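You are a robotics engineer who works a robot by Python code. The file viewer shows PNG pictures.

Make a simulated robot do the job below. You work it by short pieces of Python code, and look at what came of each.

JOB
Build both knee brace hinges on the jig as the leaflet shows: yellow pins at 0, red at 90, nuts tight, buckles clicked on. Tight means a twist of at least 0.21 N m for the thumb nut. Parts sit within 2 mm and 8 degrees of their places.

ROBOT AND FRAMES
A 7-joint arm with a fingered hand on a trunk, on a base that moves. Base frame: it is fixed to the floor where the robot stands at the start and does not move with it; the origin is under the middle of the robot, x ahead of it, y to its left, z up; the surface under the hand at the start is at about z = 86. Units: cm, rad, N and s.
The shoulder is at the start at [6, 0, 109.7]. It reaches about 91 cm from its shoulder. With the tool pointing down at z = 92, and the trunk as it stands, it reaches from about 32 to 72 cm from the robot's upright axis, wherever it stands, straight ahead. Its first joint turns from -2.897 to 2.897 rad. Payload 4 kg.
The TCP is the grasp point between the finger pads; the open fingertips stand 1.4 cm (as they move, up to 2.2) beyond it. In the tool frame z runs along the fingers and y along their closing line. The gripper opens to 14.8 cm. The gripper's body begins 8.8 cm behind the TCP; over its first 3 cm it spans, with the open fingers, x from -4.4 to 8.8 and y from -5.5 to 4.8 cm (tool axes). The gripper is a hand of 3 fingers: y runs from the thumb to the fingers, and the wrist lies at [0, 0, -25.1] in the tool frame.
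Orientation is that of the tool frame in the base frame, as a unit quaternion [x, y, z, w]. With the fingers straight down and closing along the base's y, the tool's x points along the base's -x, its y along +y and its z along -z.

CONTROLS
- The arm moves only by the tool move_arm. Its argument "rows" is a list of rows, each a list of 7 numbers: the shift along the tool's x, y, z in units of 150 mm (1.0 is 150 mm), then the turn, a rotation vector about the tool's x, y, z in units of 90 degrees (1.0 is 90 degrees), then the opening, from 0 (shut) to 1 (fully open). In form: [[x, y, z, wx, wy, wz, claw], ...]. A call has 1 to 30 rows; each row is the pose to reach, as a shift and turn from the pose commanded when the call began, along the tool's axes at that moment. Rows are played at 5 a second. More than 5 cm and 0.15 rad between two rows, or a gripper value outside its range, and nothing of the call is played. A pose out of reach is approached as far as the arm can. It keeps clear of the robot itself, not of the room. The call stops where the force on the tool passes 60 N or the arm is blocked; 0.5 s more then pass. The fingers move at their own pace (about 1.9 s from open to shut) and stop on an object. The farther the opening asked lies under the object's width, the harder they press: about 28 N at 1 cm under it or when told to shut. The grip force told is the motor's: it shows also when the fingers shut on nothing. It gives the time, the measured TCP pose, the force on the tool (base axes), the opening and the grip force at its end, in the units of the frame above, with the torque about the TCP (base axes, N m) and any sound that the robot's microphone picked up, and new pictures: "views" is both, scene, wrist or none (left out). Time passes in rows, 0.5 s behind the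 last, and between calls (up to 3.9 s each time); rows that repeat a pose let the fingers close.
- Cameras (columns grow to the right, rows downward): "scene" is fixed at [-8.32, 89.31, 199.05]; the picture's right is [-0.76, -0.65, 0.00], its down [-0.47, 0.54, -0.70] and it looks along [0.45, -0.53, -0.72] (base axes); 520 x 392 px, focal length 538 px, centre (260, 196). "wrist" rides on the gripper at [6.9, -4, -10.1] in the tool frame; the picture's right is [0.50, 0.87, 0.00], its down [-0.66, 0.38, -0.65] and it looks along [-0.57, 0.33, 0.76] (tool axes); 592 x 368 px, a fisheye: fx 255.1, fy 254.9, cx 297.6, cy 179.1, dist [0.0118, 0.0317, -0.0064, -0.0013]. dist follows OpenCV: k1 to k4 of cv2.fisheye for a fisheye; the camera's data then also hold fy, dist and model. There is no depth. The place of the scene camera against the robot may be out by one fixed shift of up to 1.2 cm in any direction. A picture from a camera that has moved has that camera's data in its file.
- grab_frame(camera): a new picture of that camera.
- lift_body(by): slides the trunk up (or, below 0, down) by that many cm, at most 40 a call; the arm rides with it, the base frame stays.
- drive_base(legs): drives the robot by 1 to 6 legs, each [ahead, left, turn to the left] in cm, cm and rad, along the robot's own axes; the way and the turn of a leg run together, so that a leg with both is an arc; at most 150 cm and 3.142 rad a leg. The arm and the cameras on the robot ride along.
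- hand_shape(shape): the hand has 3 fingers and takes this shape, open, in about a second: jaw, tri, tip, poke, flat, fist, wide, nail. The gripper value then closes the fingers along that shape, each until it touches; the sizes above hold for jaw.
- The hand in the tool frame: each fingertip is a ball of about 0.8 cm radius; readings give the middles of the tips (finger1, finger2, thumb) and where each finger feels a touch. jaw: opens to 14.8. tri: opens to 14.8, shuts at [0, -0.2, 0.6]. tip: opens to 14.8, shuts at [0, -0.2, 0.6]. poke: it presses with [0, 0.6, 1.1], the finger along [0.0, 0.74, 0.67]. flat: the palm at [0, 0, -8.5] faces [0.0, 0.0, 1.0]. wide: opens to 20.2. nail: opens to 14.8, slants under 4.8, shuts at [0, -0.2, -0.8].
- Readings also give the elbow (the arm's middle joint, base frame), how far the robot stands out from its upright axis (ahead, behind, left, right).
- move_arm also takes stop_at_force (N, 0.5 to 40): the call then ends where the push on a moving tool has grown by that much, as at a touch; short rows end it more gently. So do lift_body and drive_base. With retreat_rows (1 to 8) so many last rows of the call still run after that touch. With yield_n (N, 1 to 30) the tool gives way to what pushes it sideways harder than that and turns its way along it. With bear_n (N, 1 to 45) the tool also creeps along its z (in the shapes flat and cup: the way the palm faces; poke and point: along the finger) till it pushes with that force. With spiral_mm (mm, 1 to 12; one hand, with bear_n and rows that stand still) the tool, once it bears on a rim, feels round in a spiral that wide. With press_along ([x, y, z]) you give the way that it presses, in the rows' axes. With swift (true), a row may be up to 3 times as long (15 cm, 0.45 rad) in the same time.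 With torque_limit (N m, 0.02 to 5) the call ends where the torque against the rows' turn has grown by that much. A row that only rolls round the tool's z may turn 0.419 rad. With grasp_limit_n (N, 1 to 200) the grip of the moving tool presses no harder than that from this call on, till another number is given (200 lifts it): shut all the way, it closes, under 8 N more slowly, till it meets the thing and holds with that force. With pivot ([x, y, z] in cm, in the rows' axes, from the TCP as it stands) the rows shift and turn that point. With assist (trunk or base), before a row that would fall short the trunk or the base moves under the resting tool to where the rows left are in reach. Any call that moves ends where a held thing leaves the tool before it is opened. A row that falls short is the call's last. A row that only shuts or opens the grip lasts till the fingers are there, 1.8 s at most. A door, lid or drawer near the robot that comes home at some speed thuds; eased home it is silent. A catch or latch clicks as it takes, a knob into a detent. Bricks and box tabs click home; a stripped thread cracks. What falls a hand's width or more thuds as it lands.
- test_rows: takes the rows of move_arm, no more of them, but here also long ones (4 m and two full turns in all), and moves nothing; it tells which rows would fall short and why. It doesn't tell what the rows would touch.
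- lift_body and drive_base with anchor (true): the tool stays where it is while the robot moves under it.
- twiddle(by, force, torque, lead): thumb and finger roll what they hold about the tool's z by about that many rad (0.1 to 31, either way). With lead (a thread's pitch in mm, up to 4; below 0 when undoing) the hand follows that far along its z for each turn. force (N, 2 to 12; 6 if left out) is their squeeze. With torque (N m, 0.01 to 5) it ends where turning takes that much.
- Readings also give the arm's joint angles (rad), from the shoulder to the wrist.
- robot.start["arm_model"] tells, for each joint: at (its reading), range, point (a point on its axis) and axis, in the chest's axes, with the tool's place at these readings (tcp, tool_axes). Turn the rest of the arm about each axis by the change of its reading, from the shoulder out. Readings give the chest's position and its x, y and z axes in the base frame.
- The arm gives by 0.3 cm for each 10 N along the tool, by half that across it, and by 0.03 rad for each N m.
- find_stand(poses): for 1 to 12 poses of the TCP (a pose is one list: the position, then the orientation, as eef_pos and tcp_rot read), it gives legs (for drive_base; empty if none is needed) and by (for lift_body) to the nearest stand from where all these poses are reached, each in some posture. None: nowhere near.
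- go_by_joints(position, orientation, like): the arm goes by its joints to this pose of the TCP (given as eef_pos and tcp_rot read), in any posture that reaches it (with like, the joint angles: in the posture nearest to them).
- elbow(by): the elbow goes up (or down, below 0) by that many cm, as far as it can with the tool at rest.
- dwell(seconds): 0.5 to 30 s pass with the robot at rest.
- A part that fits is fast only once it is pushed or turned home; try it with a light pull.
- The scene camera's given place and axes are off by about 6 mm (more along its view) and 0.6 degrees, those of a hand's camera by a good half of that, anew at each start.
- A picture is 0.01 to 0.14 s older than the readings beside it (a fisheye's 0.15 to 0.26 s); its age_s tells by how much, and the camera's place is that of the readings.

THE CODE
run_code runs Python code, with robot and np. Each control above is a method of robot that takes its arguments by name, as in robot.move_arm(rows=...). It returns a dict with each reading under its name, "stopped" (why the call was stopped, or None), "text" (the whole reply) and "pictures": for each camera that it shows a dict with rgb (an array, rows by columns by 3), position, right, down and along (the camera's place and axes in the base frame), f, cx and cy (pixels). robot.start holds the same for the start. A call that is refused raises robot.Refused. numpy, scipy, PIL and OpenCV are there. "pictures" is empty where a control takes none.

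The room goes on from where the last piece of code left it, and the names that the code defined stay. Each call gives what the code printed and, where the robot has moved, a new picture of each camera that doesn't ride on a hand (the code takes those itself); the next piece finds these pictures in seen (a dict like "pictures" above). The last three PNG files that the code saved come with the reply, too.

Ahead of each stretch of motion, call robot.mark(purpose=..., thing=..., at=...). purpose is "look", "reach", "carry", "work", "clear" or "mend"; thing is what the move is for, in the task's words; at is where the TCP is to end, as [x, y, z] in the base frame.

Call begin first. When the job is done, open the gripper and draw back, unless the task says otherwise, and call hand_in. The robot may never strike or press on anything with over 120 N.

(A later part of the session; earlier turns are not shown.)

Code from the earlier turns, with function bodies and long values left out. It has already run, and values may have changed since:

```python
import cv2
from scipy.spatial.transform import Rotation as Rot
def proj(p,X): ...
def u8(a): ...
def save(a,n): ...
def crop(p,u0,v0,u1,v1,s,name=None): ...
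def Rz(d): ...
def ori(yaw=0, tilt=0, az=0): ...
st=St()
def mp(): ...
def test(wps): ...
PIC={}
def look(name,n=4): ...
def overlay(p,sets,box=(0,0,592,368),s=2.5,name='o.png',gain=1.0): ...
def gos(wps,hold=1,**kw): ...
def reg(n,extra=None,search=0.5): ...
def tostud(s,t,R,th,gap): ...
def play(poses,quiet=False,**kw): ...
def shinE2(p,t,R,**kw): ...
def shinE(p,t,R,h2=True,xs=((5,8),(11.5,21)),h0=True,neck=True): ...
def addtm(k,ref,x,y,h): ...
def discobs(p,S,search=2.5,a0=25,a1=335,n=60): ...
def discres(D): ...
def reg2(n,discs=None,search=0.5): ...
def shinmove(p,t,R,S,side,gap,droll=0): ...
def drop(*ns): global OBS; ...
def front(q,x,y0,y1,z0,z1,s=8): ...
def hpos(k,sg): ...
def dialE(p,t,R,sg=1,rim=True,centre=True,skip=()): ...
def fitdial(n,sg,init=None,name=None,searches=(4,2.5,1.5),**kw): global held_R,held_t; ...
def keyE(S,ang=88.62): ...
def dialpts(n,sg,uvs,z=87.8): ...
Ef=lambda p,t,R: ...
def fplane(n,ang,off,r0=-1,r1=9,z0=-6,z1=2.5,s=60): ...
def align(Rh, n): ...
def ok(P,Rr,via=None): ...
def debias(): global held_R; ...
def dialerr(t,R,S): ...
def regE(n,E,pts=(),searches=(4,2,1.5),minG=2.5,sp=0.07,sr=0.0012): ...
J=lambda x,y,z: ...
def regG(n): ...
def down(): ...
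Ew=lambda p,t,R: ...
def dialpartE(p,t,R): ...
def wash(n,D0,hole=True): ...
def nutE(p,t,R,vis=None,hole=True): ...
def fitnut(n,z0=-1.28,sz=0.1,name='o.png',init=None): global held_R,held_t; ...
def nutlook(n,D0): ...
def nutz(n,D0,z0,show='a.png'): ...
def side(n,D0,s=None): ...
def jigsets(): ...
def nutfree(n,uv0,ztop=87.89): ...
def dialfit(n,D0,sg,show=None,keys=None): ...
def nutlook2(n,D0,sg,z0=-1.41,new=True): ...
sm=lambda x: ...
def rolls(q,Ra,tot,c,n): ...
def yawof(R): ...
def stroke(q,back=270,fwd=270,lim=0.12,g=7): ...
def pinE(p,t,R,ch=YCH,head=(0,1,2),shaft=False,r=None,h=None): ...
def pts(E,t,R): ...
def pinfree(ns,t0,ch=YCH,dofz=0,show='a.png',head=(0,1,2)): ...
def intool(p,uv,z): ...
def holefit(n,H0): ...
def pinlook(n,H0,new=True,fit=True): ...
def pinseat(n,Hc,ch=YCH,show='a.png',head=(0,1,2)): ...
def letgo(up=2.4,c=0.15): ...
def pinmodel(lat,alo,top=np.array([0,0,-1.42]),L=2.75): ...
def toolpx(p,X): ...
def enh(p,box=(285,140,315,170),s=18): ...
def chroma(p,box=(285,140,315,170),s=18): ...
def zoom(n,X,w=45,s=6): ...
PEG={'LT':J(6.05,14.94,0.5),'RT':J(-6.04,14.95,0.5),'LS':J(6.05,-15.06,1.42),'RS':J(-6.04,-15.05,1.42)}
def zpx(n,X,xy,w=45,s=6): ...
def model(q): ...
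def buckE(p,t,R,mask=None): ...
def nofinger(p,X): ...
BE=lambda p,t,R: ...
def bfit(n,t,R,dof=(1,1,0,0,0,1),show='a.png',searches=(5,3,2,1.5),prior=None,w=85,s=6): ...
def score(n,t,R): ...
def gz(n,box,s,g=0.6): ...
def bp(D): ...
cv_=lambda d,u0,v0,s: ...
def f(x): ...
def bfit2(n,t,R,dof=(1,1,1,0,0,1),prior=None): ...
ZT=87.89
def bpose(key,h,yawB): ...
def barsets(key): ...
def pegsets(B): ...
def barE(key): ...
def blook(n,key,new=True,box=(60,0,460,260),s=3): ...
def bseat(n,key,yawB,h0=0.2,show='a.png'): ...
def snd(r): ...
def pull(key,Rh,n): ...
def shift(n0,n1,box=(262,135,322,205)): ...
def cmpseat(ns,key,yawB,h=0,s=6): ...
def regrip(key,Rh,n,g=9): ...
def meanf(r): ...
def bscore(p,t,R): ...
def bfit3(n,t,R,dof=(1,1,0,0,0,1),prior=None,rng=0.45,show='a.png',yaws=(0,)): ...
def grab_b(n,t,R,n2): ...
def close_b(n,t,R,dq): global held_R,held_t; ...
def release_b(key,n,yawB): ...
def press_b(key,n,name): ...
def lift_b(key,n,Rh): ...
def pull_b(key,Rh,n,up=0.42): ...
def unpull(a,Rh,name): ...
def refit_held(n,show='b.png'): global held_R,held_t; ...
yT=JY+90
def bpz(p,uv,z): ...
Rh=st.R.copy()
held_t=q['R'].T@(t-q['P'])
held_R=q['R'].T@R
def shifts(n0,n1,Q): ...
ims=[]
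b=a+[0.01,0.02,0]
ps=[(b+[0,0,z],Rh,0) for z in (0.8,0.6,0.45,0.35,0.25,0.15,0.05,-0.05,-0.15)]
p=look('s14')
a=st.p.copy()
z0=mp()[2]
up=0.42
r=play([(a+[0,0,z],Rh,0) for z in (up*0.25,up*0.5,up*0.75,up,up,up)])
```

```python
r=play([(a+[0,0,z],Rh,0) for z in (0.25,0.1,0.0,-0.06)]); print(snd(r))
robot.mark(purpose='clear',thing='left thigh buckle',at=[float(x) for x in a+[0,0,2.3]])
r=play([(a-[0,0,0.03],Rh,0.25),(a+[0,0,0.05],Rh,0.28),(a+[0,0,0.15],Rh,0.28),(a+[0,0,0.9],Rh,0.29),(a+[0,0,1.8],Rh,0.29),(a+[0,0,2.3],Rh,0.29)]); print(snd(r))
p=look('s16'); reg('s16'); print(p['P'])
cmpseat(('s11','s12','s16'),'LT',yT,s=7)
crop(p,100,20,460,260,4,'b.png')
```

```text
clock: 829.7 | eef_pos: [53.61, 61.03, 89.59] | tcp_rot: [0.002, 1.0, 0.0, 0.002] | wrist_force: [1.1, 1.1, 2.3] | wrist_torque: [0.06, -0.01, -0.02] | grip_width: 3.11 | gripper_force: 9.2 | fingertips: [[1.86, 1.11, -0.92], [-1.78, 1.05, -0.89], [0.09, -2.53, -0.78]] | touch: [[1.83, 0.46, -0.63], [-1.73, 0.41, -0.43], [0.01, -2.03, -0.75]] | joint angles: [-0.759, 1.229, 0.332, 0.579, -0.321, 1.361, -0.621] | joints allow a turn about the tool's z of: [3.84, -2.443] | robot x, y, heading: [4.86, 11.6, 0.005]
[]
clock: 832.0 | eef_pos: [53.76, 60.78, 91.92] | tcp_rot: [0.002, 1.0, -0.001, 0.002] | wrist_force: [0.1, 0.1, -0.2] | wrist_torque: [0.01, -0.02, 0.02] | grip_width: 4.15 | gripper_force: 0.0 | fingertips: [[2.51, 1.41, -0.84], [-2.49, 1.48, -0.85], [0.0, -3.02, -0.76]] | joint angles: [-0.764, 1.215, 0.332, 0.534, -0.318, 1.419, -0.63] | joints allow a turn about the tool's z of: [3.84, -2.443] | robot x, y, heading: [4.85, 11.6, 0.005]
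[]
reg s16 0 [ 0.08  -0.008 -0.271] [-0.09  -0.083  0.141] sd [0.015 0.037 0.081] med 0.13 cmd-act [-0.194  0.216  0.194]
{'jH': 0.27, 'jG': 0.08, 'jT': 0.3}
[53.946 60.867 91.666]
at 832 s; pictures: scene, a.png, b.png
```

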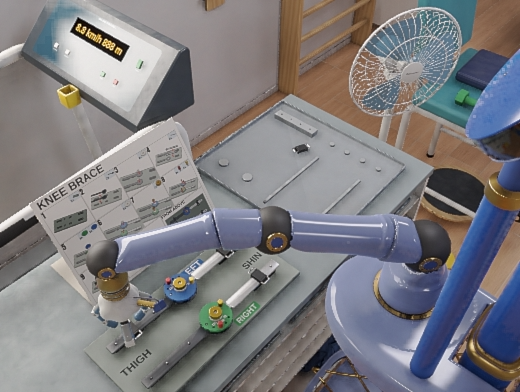

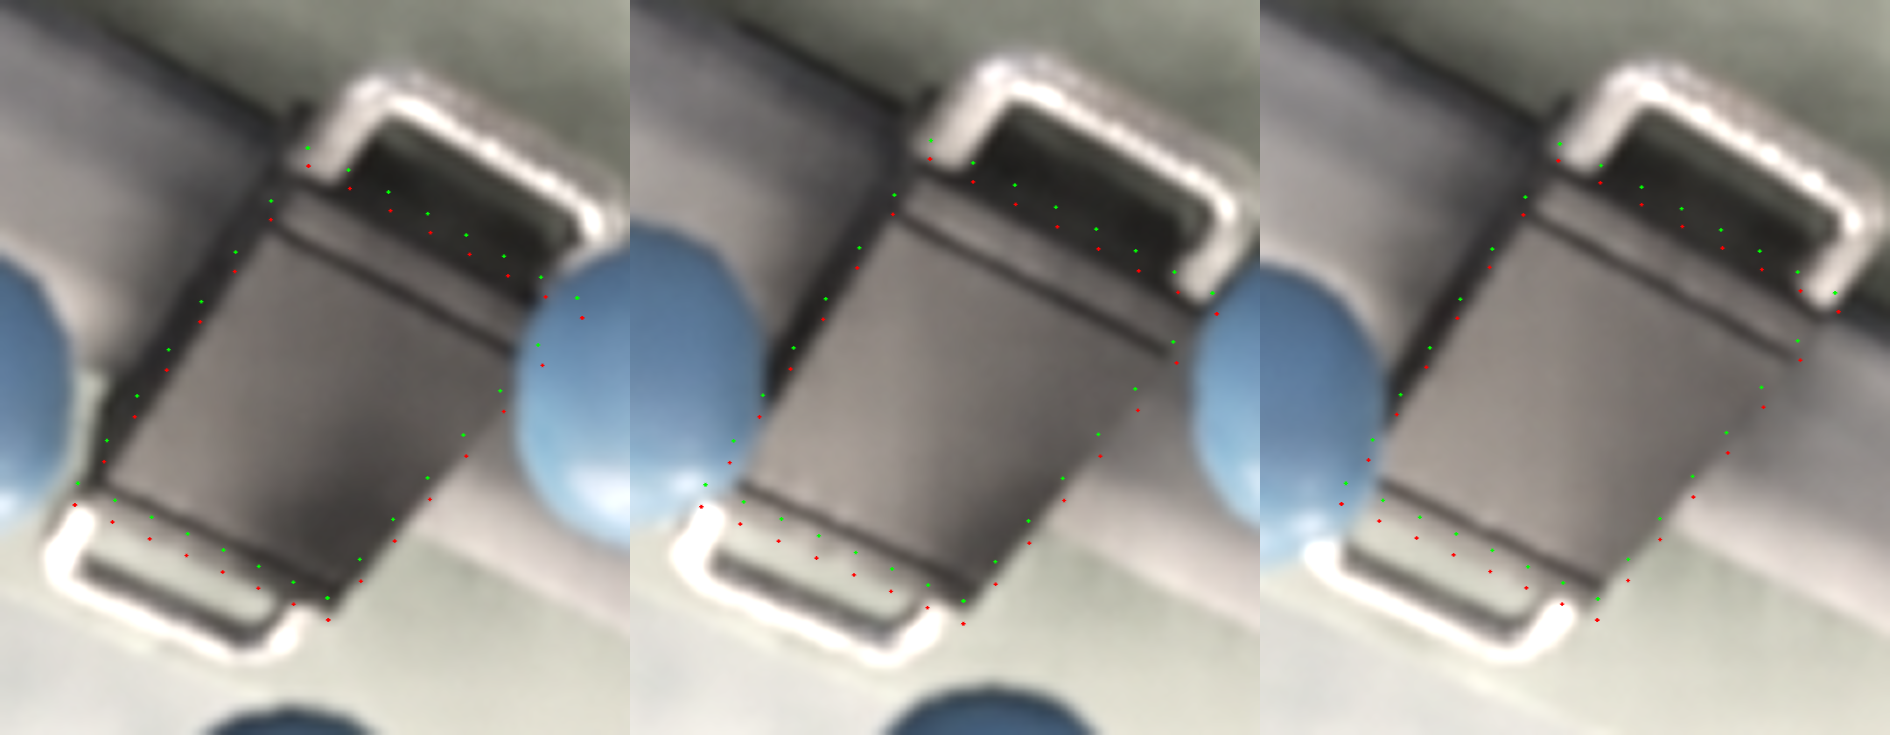

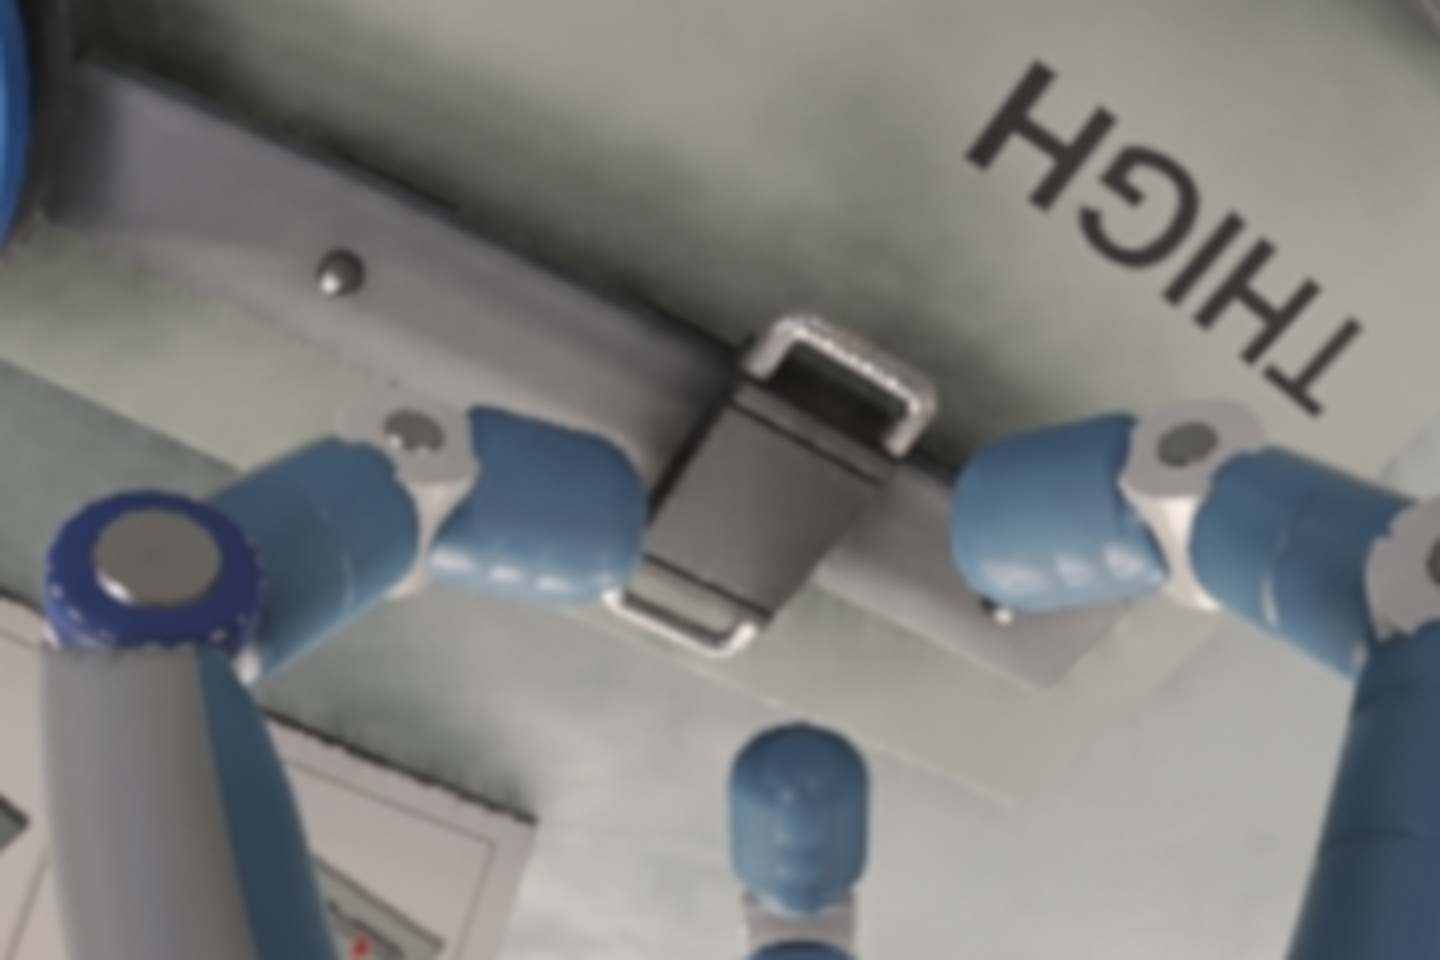

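```python
for n in('s1','s2','s3','s4','s5','s6','s7','s8'):
    p=PIC[n]; print(n,p['P'],'yaw %.1f'%yawof(p['R']),'zaxis',p['R'][:,2],'cmd-act',p['cp']-p['P'])
B3=np.array([64.5,-17.6,ZT])
for n in('s7','s6','s5','s4'):
    try: print(n,proj(PIC[n],B3))
    except Exception as e: print(e)
sc=seen['scene']; 
im=cv2.resize(sc['rgb'][90:200,240:380],None,fx=8,fy=8,interpolation=cv2.INTER_CUBIC); save(im,'a.png')
save(np.vstack([crop(PIC[n],0,0,592,368,2) for n in('s4','s7')]),'b.png')
```

```text
s1 [ 64.58  -23.692  90.96 ] yaw -121.8 zaxis [ 0.001  0.007 -1.   ] cmd-act [-0.28   0.092  0.24 ]
s2 [ 64.302 -17.4    88.011] yaw -121.8 zaxis [ 0.003  0.006 -1.   ] cmd-act [-0.042 -0.01  -0.021]
s3 [ 61.725 -29.933  90.43 ] yaw 164.2 zaxis [-0.     0.007 -1.   ] cmd-act [-0.05  -0.192  0.17 ]
s4 [ 61.929 -28.06   88.943] yaw 176.9 zaxis [ 0.001  0.004 -1.   ] cmd-act [ 0.121 -0.09   0.107]
s5 [ 61.994 -28.735  86.819] yaw 168.6 zaxis [ 0.     0.006 -1.   ] cmd-act [ 0.029 -0.058  0.056]
s6 [ 61.947 -28.846  86.654] yaw 168.6 zaxis [-0.     0.005 -1.   ] cmd-act [0.076 0.023 0.191]
s7 [57.198  1.406 95.863] yaw -129.8 zaxis [ 0.002  0.006 -1.   ] cmd-act [-0.028  0.124  0.047]
s8 [54.033 60.288 94.764] yaw -0.7 zaxis [ 0.001 -0.002 -1.   ] cmd-act [-0.159  0.418  0.191]
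s7 [379.976 237.775]
s6 [78.946 80.879]
s5 [83.105 80.713]
s4 [127.435  39.659]
at 832 s; pictures: a.png, b.png
```

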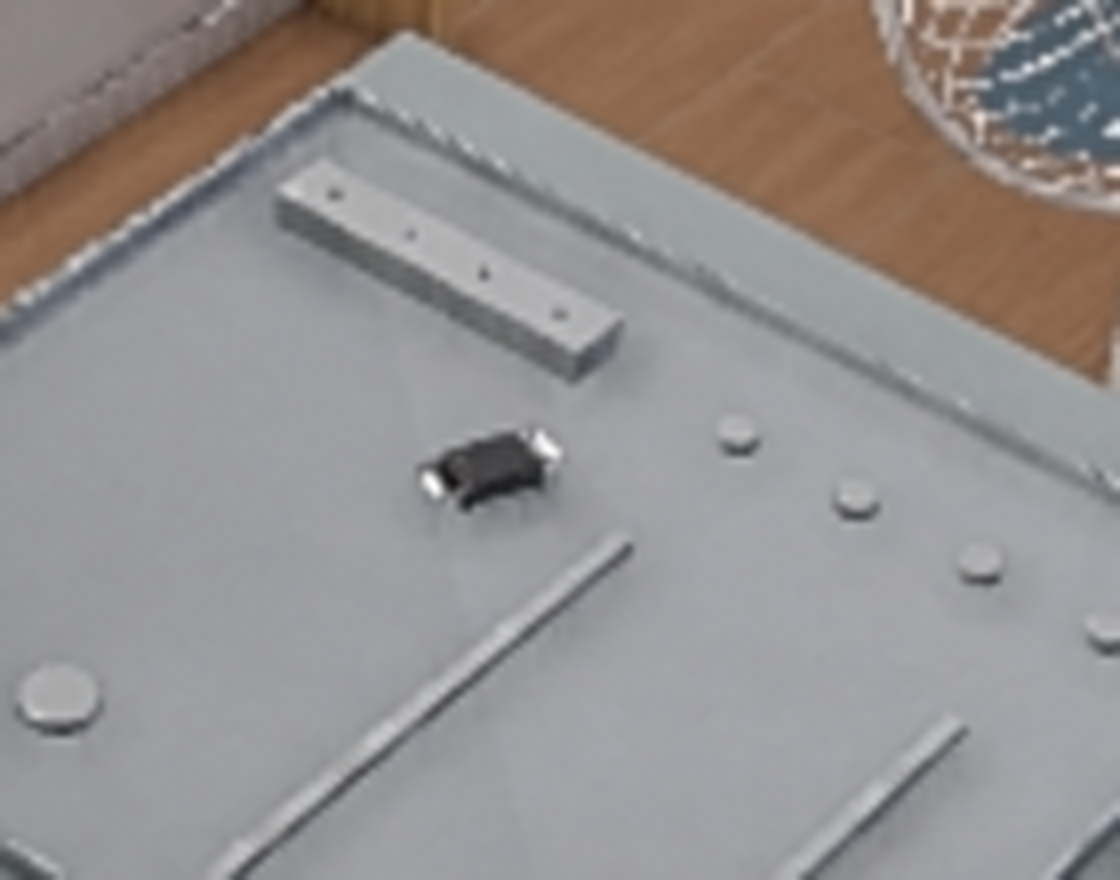

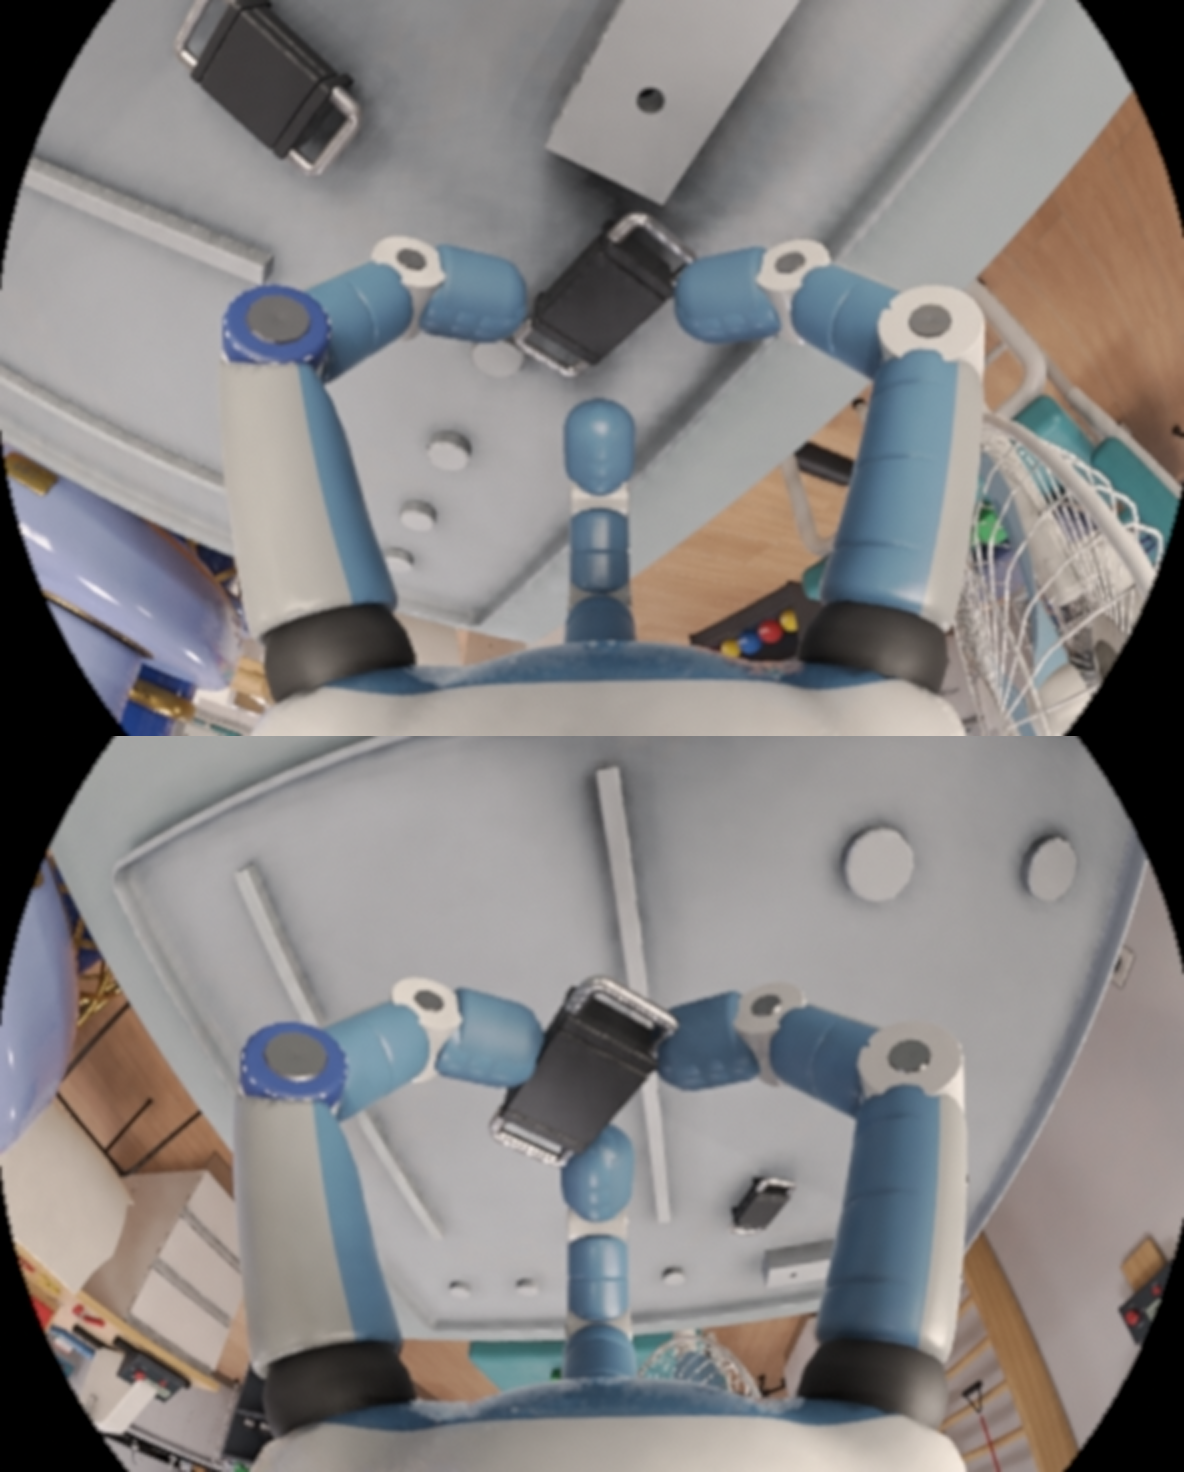

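```python
_BE=BE
t3,R3=bfit3('s4',np.array([64.4,-17.9,ZT]),Rz(67),yaws=(-8,0,8),rng=0.45)
yb=Rot.from_matrix(R3).as_euler('ZYX',degrees=True)[0]; Rg=ori(yb-180); hv=t3-Rg@np.array([0,-0.58,0]); hv[2]=89.1
Rc=st.R.copy()
wps=[(st.p+[-0.3,-0.5,4.8],Rc,0.29,2.2),((53,40,98),ori(-30),0.3),((56,8,97),ori(-80),0.31),(hv+[-0.8,2.5,4],Rg,0.31),(hv,Rg,0.31,2.0)]
print(hv,yb); test(wps)
```

```text
s4 t [ 64.471 -17.563  87.89 ] ypr [66.464  0.     0.   ] score 0.60 in tool [  1.972 -10.615   1.093]
[ 65.003 -17.795  89.1  ] 66.46422238593088
26 every row is in reach
fingertips at the last pose, as now bent (base frame): [[67.2, -16.3, 90.2], [65.3, -20.9, 90.1], [62.2, -16.8, 90.1]]
at 832 s; pictures: scene, a.png
```

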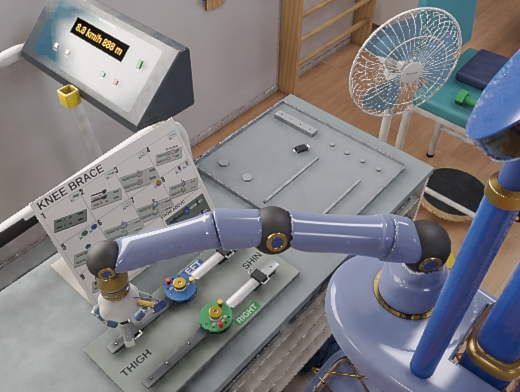

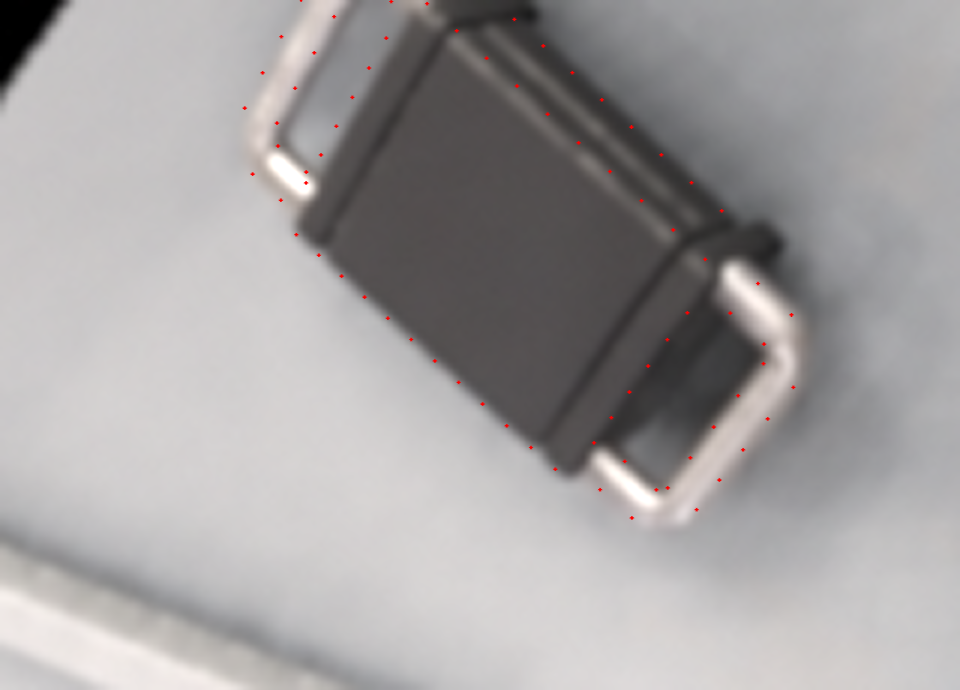

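```python
robot.mark(purpose='reach',thing='last buckle',at=[float(hv[0]),float(hv[1]),86.8])
r=gos(wps,hold=0); print(snd(r))
p=look('t1'); print(p['P'],st.p-p['P'])
t,R=bfit3('t1',t3,R3,yaws=(-4,0,4))
```

```text
clock: 837.7 | eef_pos: [64.81, -17.79, 89.3] | tcp_rot: [0.836, 0.549, -0.001, 0.001] | wrist_force: [-0.2, -0.1, -0.6] | wrist_torque: [0.02, 0.02, -0.02] | grip_width: 4.65 | gripper_force: 0.1 | fingertips: [[2.58, 1.45, -0.76], [-2.67, 1.57, -0.79], [0.0, -3.02, -0.76]] | joint angles: [0.431, 1.026, -0.162, 0.97, 0.15, 1.155, -0.166] | joints allow a turn about the tool's z of: [3.491, -3.142] | robot x, y, heading: [4.85, 11.6, 0.005]
[]
[ 64.827 -17.872  89.404] [ 0.176  0.077 -0.304]
t1 t [ 64.495 -17.71   87.89 ] ypr [67.131  0.     0.   ] score 0.59 in tool [ 0.02  -0.367  1.515]
at 838 s; pictures: scene, a.png
```

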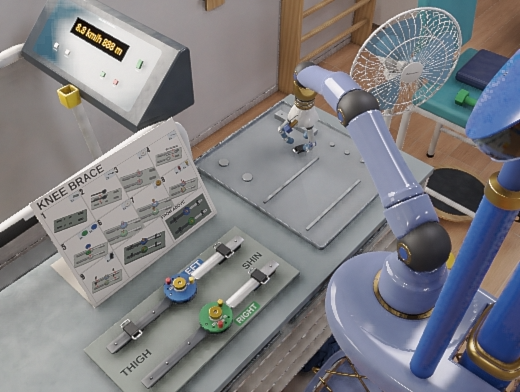

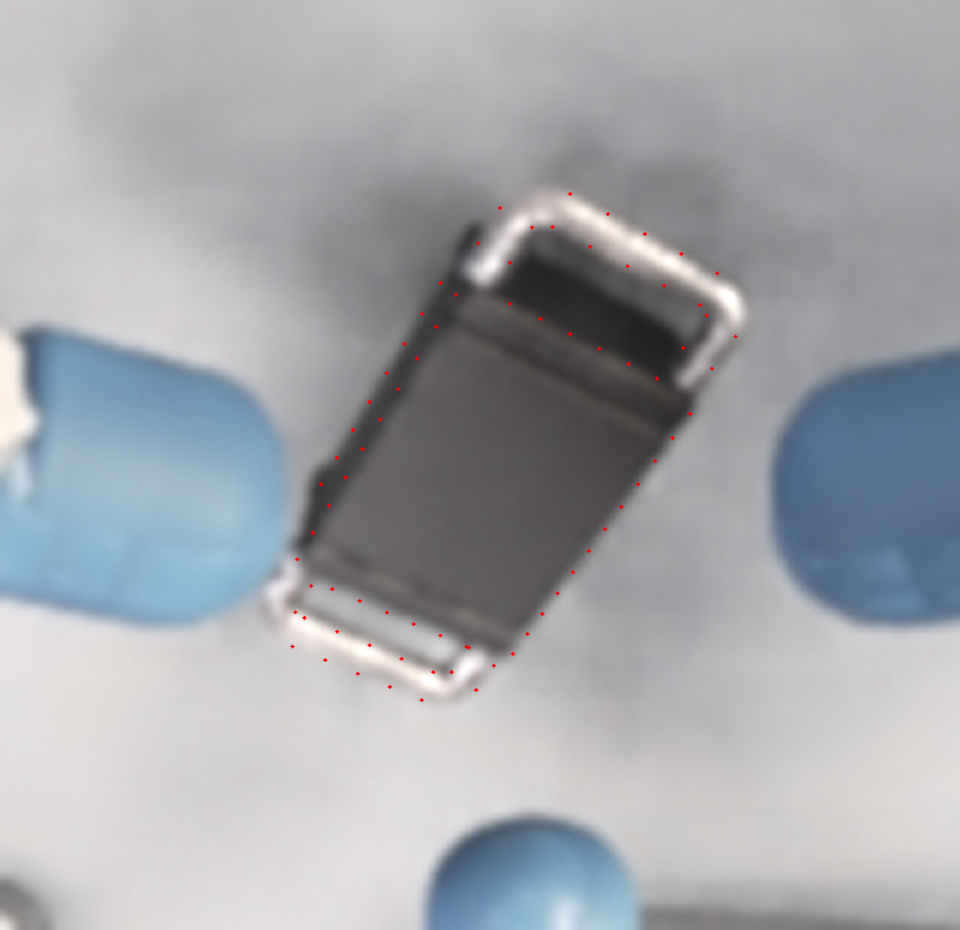

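```python
p=PIC['t1']; off=st.p-p['P']; yb=Rot.from_matrix(R).as_euler('ZYX',degrees=True)[0]
Rh=ori(yb-180); tg=t-Rh@np.array([0,-0.58,0])+off*0.7; tg[2]=86.82
r=gos([(tg+[0,0,1.3],Rh,None),(tg,None,0.29)],v=0.7,smooth=0.35,hold=0,stop_at_force=2.5)
p=look('t2'); print(p['P'],st.p-p['P']); t,R=bfit3('t2',t,R,rng=0.3)
```

```text
clock: 839.1 | eef_pos: [65.11, -18.11, 87.01] | tcp_rot: [0.834, 0.552, -0.001, 0.0] | wrist_force: [0.2, 0.6, -0.9] | wrist_torque: [0.0, -0.01, 0.01] | grip_width: 4.2 | gripper_force: 0.0 | fingertips: [[2.51, 1.54, -0.78], [-2.56, 1.43, -0.95], [0.0, -3.02, -0.76]] | joint angles: [0.435, 1.073, -0.157, 0.951, 0.152, 1.127, -0.175] | joints allow a turn about the tool's z of: [3.491, -3.142] | robot x, y, heading: [4.85, 11.6, 0.005]
[ 65.153 -18.053  87.102] [ 0.     0.172 -0.282]
t2 t [ 64.524 -17.694  87.89 ] ypr [67.018  0.     0.   ] score 0.59 in tool [ 0.085 -0.721 -0.787]
at 839 s; pictures: scene, a.png
```

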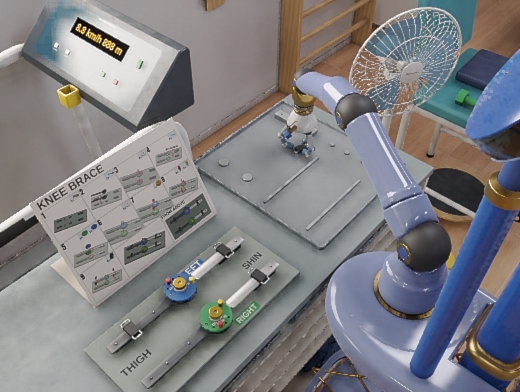

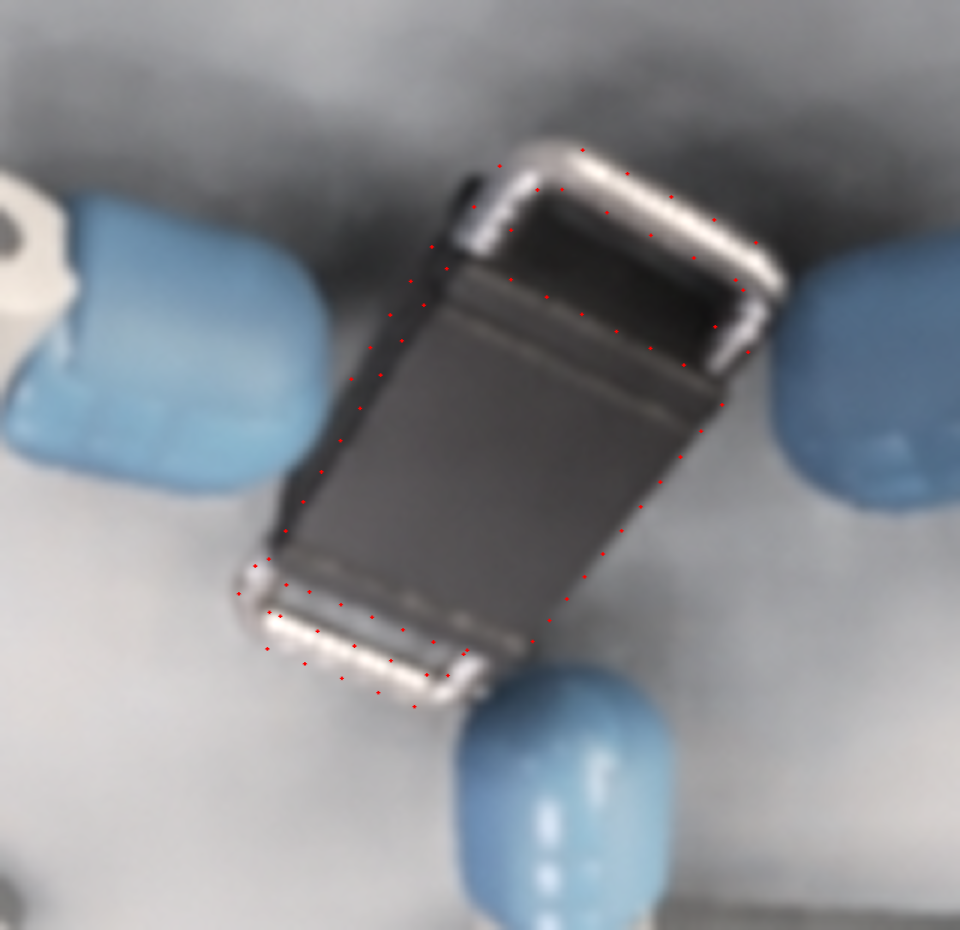

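```python
dq=st.R@np.array([0.07,-0.13,0.22])
r=close_b('t3',t,R,dq); print(PIC['t3']['P'],held_t)
```

```text
clock: 841.7 | eef_pos: [64.94, -18.0, 86.76] | tcp_rot: [0.834, 0.552, -0.001, 0.0] | wrist_force: [1.0, 0.8, 0.0] | mean force: [0.09, 0.05, -0.03] | wrist_torque: [-0.04, 0.02, -0.03] | grip_width: 3.11 | gripper_force: 7.2 | fingertips: [[1.94, 1.17, -0.85], [-1.93, 1.27, -0.88], [-0.06, -2.44, -0.72]] | touch: [[1.8, 0.52, -0.61], [-1.8, 0.43, -0.65], [-0.02, -1.89, -0.81]] | joint angles: [0.435, 1.07, -0.157, 0.967, 0.152, 1.115, -0.175] | joints allow a turn about the tool's z of: [3.491, -3.142] | robot x, y, heading: [4.85, 11.6, 0.005]
t3 t [ 64.485 -17.778  87.89 ] ypr [67.137  0.     0.   ] score 0.73 in tool [ 0.001 -0.546 -1.08 ]
[ 64.984 -17.992  86.809] [ 0.001 -0.546 -1.08 ]
at 842 s; pictures: scene, b.png
```

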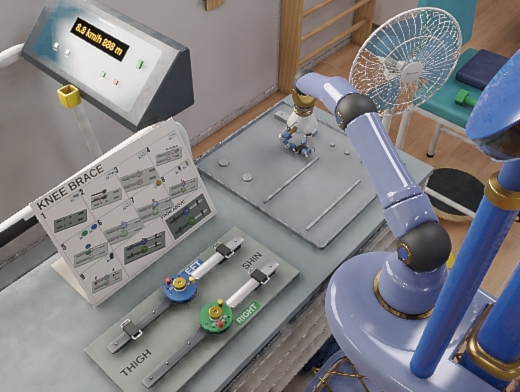

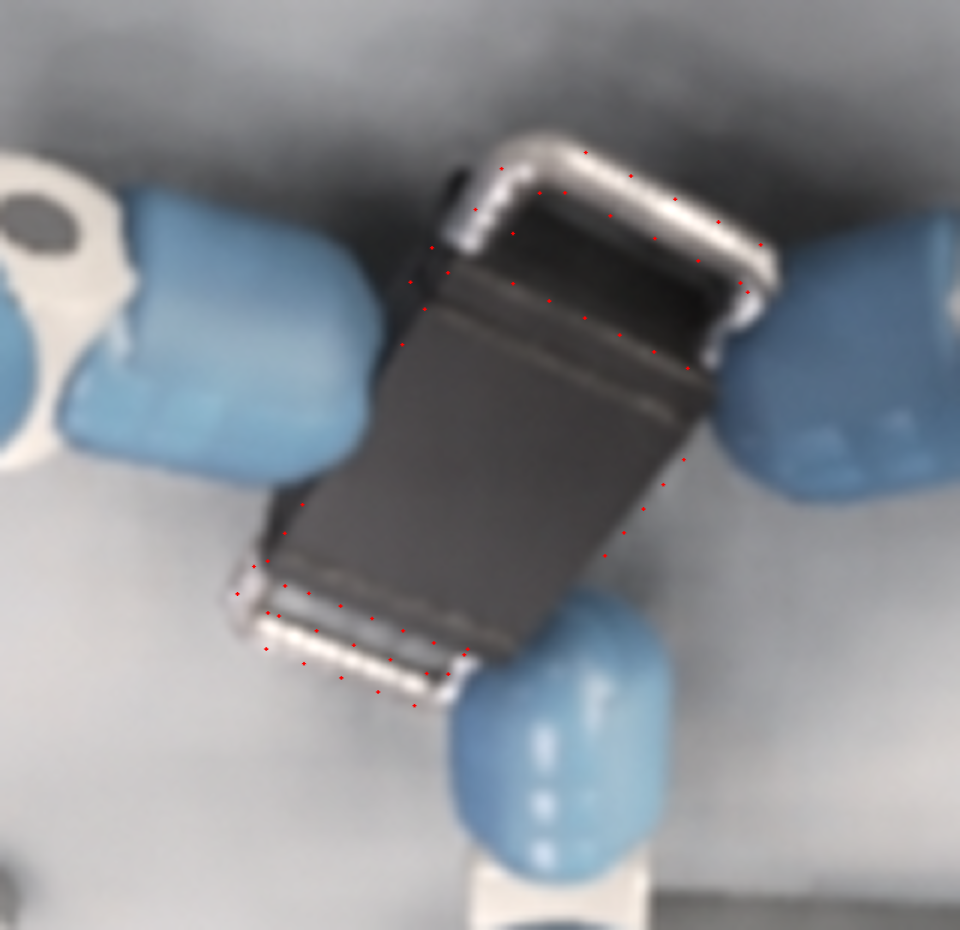

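```python
held_t=held_t+[0,-0.04,0]
tg,Rh=bpose('RT',5.7,yT); off=np.array([-0.15,0.3,0.15]); print(tg,yawof(Rh))
robot.mark(purpose='carry',thing='last buckle onto the right thigh peg',at=[float(x) for x in tg-[0,0,5.5]])
a=st.p.copy(); Rc=st.R.copy()
wps=[(a+[0,0,1.6],Rc,0,0.8),(a+[-0.4,0.8,5.5],Rc,0,2.2),((57,3,96.5),ori(-85),0),((46,35,98),ori(-32),0),(tg+off+[0,-2.5,2.4],Rh,0),(tg+off,Rh,0,1.8)]
test(wps)
r=gos(wps,v=3.8,hold=1); print(snd(r))
p=look('t4'); reg('t4'); print(p['P'],st.p-p['P'])
t,R=p['P']+p['R']@held_t,p['R']@held_R
overlay(p,[pts(BE(p,t,R),t,R),pegsets(PEG['RT']),barsets('RT')[0]],(195,55,360,225),6.5,'a.png',gain=1.1);
```

```text
[41.83 61.01 94.91] -1.4700123986145828
28 every row is in reach
fingertips at the last pose, as now bent (base frame): [[39.9, 62.3, 96.0], [43.7, 62.3, 96.0], [41.7, 58.6, 95.9]]
clock: 847.9 | eef_pos: [41.7, 61.22, 94.95] | tcp_rot: [0.015, 1.0, -0.003, 0.0] | wrist_force: [0.2, -0.4, -0.1] | wrist_torque: [-0.03, 0.02, -0.03] | grip_width: 3.11 | gripper_force: 6.9 | fingertips: [[1.94, 1.17, -0.85], [-1.97, 1.07, -0.92], [-0.06, -2.44, -0.72]] | touch: [[1.87, 0.52, -0.55], [-1.9, 0.56, -0.7], [0.03, -1.89, -0.81]] | joint angles: [-0.792, 0.862, 0.408, 1.164, -0.335, 1.183, -0.34] | joints allow a turn about the tool's z of: [3.84, -2.967] | robot x, y, heading: [4.85, 11.6, 0.005]
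[]
reg t4 0 [ 0.053 -0.038  0.014] [-0.033 -0.081 -0.091] sd [0.053 0.042 0.061] med 0.18 cmd-act [-0.118  0.167  0.046]
{'jT': 0.1}
[41.798 61.143 95.014] [-0.118  0.167  0.046]
at 848 s; pictures: scene, a.png
```

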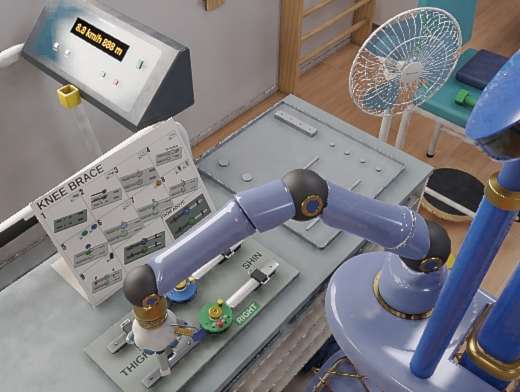

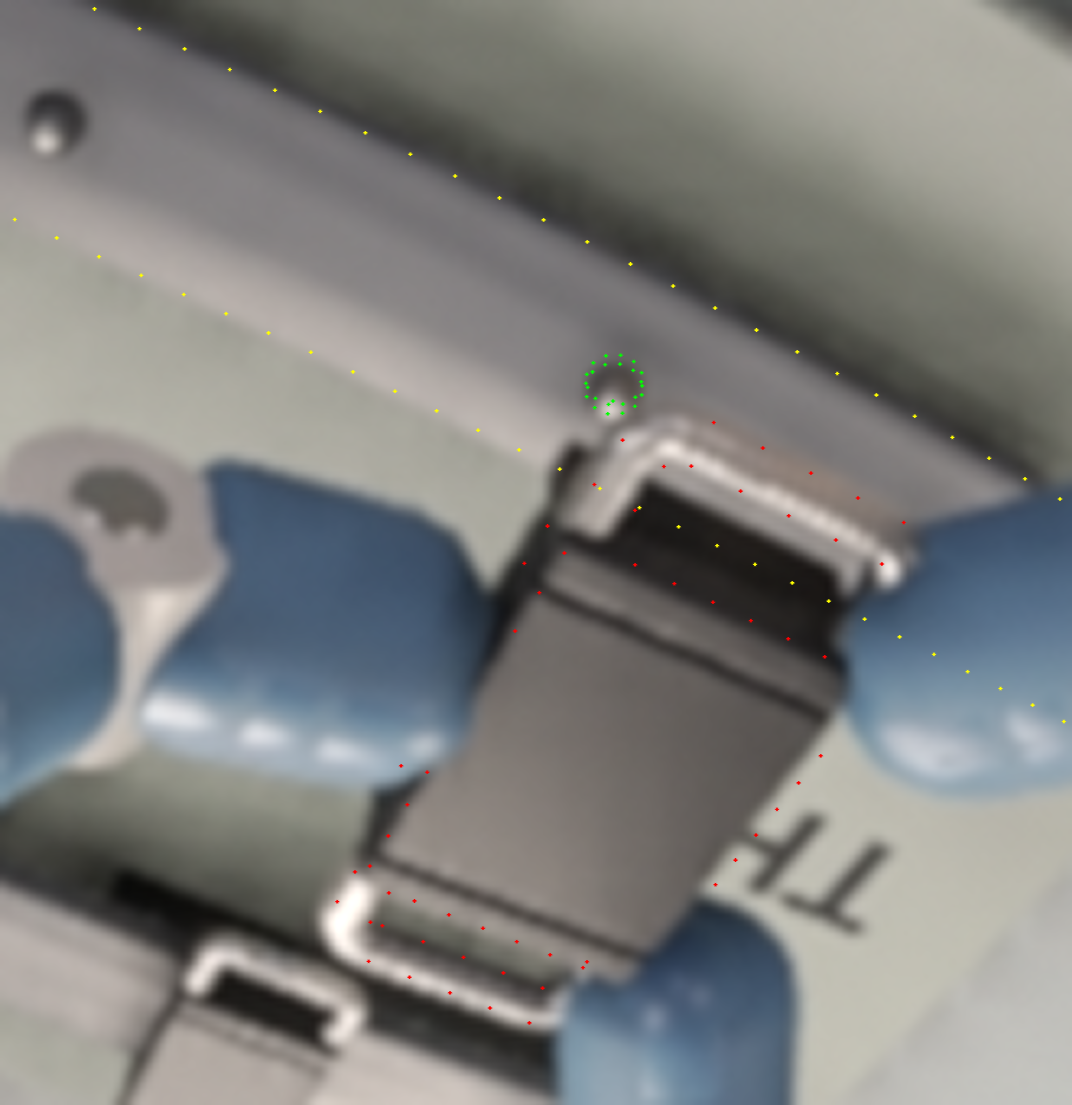

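```python
print(held_t); refit_held('t4'); print(held_t)
shifts('s9','t4',dict(nearcorner=(299,126,7),seamL=(281,148,6),farc=(277,209,5),farc2=(249,198,7),seamL2=(254,189,5)))
p=PIC['t4']
im=u8(np.hstack([crop(p,c[0]-14,c[1]-14,c[0]+14,c[1]+14,16)*1.2 for c in((203,73),(289,114))])).copy()
for k in range(2): cv2.drawMarker(im,(int(k*448+14.5*16),int(14.5*16)),(255,0,0),cv2.MARKER_CROSS,30,1)
save(im,'a.png')
print(bpz(p,(203,73.3),89.58),bpz(p,(289,114),89.58))
```

```text
[ 0.001 -0.586 -1.08 ]
t4 t [41.857 60.488 96.098] ypr [178.854  -0.033   0.283] score 0.89 in tool [-0.08  -0.66  -1.079]
[-0.08  -0.66  -1.079]
nearcorner [-3.25 -1.5 ] 0.823
seamL [-1.25 -1.75] 0.964
farc [-0.625 -3.75 ] 0.864
farc2 [ 0.375 -2.125] 0.78
seamL2 [-0.5  -1.75] 0.973
[41.629 54.008 89.58 ] [41.813 60.43  89.58 ]
at 848 s; pictures: b.png, a.png
```

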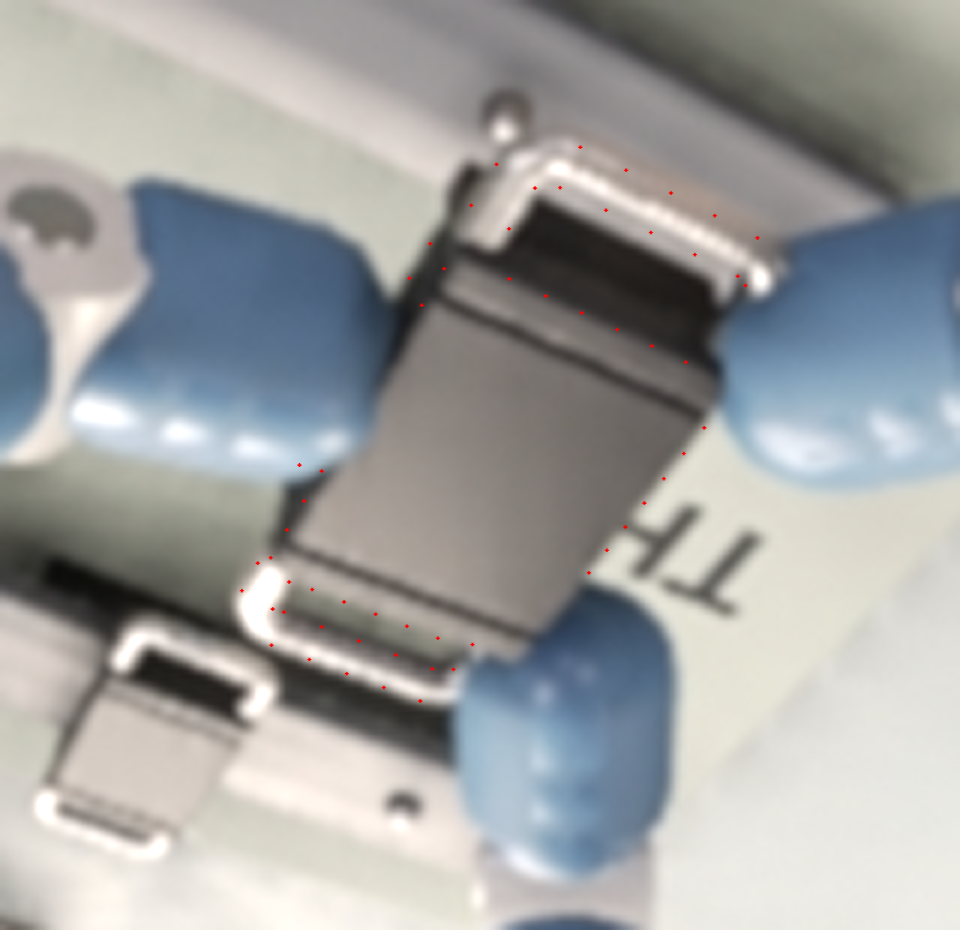

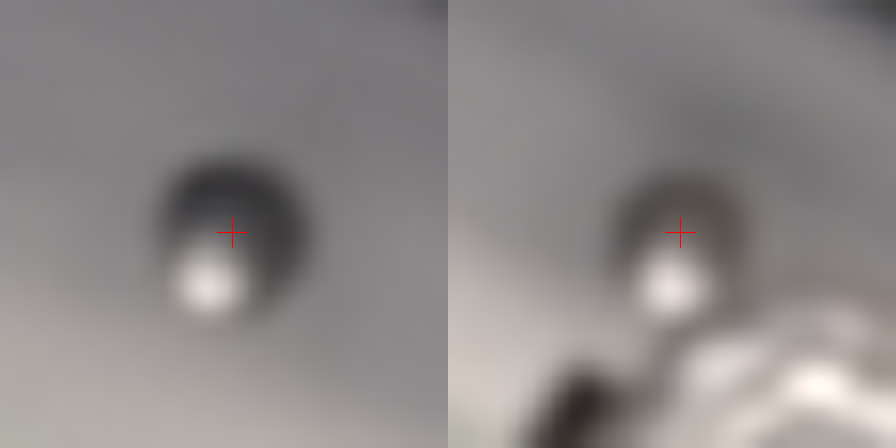

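```python
held_t=np.array([-0.06,-0.64,-1.08]); PEG['RT']=np.array([41.815,60.44,89.421])
off=st.p-PIC['t4']['P']; tg,Rh=bpose('RT',0.85,yT); print(tg,off,yawof(Rh))
r=gos([(tg+off+[0,0,1.2],Rh,0),(tg+off,Rh,0,0.6)],v=1.8,smooth=0.4,hold=0,stop_at_force=2.5)
print(snd(r)); d,tb=blook('t5','RT'); print(st.p-PIC['t5']['P'])
p=PIC['t5']; c0=proj(p,np.array([41.629,54.008,89.58])); c1=proj(p,np.array([41.629+0.35,54.008+10.9,89.58])); print(c0,c1)
cs=[np.round(c).astype(int) for c in(c0,c1)]
im=u8(np.hstack([crop(p,c[0]-14,c[1]-14,c[0]+14,c[1]+14,16)*1.2 for c in cs])).copy()
for k,(c,ci) in enumerate(zip((c0,c1),cs)): cv2.drawMarker(im,(int(k*448+(14.5+c[0]-ci[0])*16),int((14.5+c[1]-ci[1])*16)),(255,0,0),cv2.MARKER_CROSS,30,1)
save(im,'b.png')
```

```text
[41.778 61.08  90.06 ] [-0.118  0.167  0.046] -1.9693929221379696
clock: 850.4 | eef_pos: [41.69, 60.99, 90.14] | tcp_rot: [0.019, 1.0, -0.003, 0.0] | wrist_force: [0.2, -0.5, -0.8] | wrist_torque: [0.05, 0.01, 0.01] | grip_width: 3.11 | gripper_force: 6.6 | fingertips: [[1.94, 1.17, -0.85], [-1.97, 1.07, -0.92], [-0.06, -2.44, -0.72]] | touch: [[1.9, 0.51, -0.6], [-2.02, 0.49, -0.73], [-0.07, -1.9, -0.78]] | joint angles: [-0.798, 0.922, 0.387, 1.208, -0.353, 1.082, -0.318] | joints allow a turn about the tool's z of: [3.84, -2.967] | robot x, y, heading: [4.85, 11.6, 0.005]
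[]
reg t5 0 [0. 0. 0.] [0. 0. 0.] sd [0.07 0.07 0.07] med 0.0 cmd-act [-0.04   0.202 -0.06 ]
{}
fit t [41.842 60.44  89.421] ypr [-1.096  0.     0.   ] med 0.49
move [ 0.079  0.029 -0.96 ] bar dx 0.02654529092296798 yaw buckle [178.393  -0.039   0.324] P [41.701 61.045 90.166]
[-0.04   0.202 -0.06 ]
[173.832 107.002] [353.5  187.95]
at 850 s; pictures: scene, a.png, b.png
```

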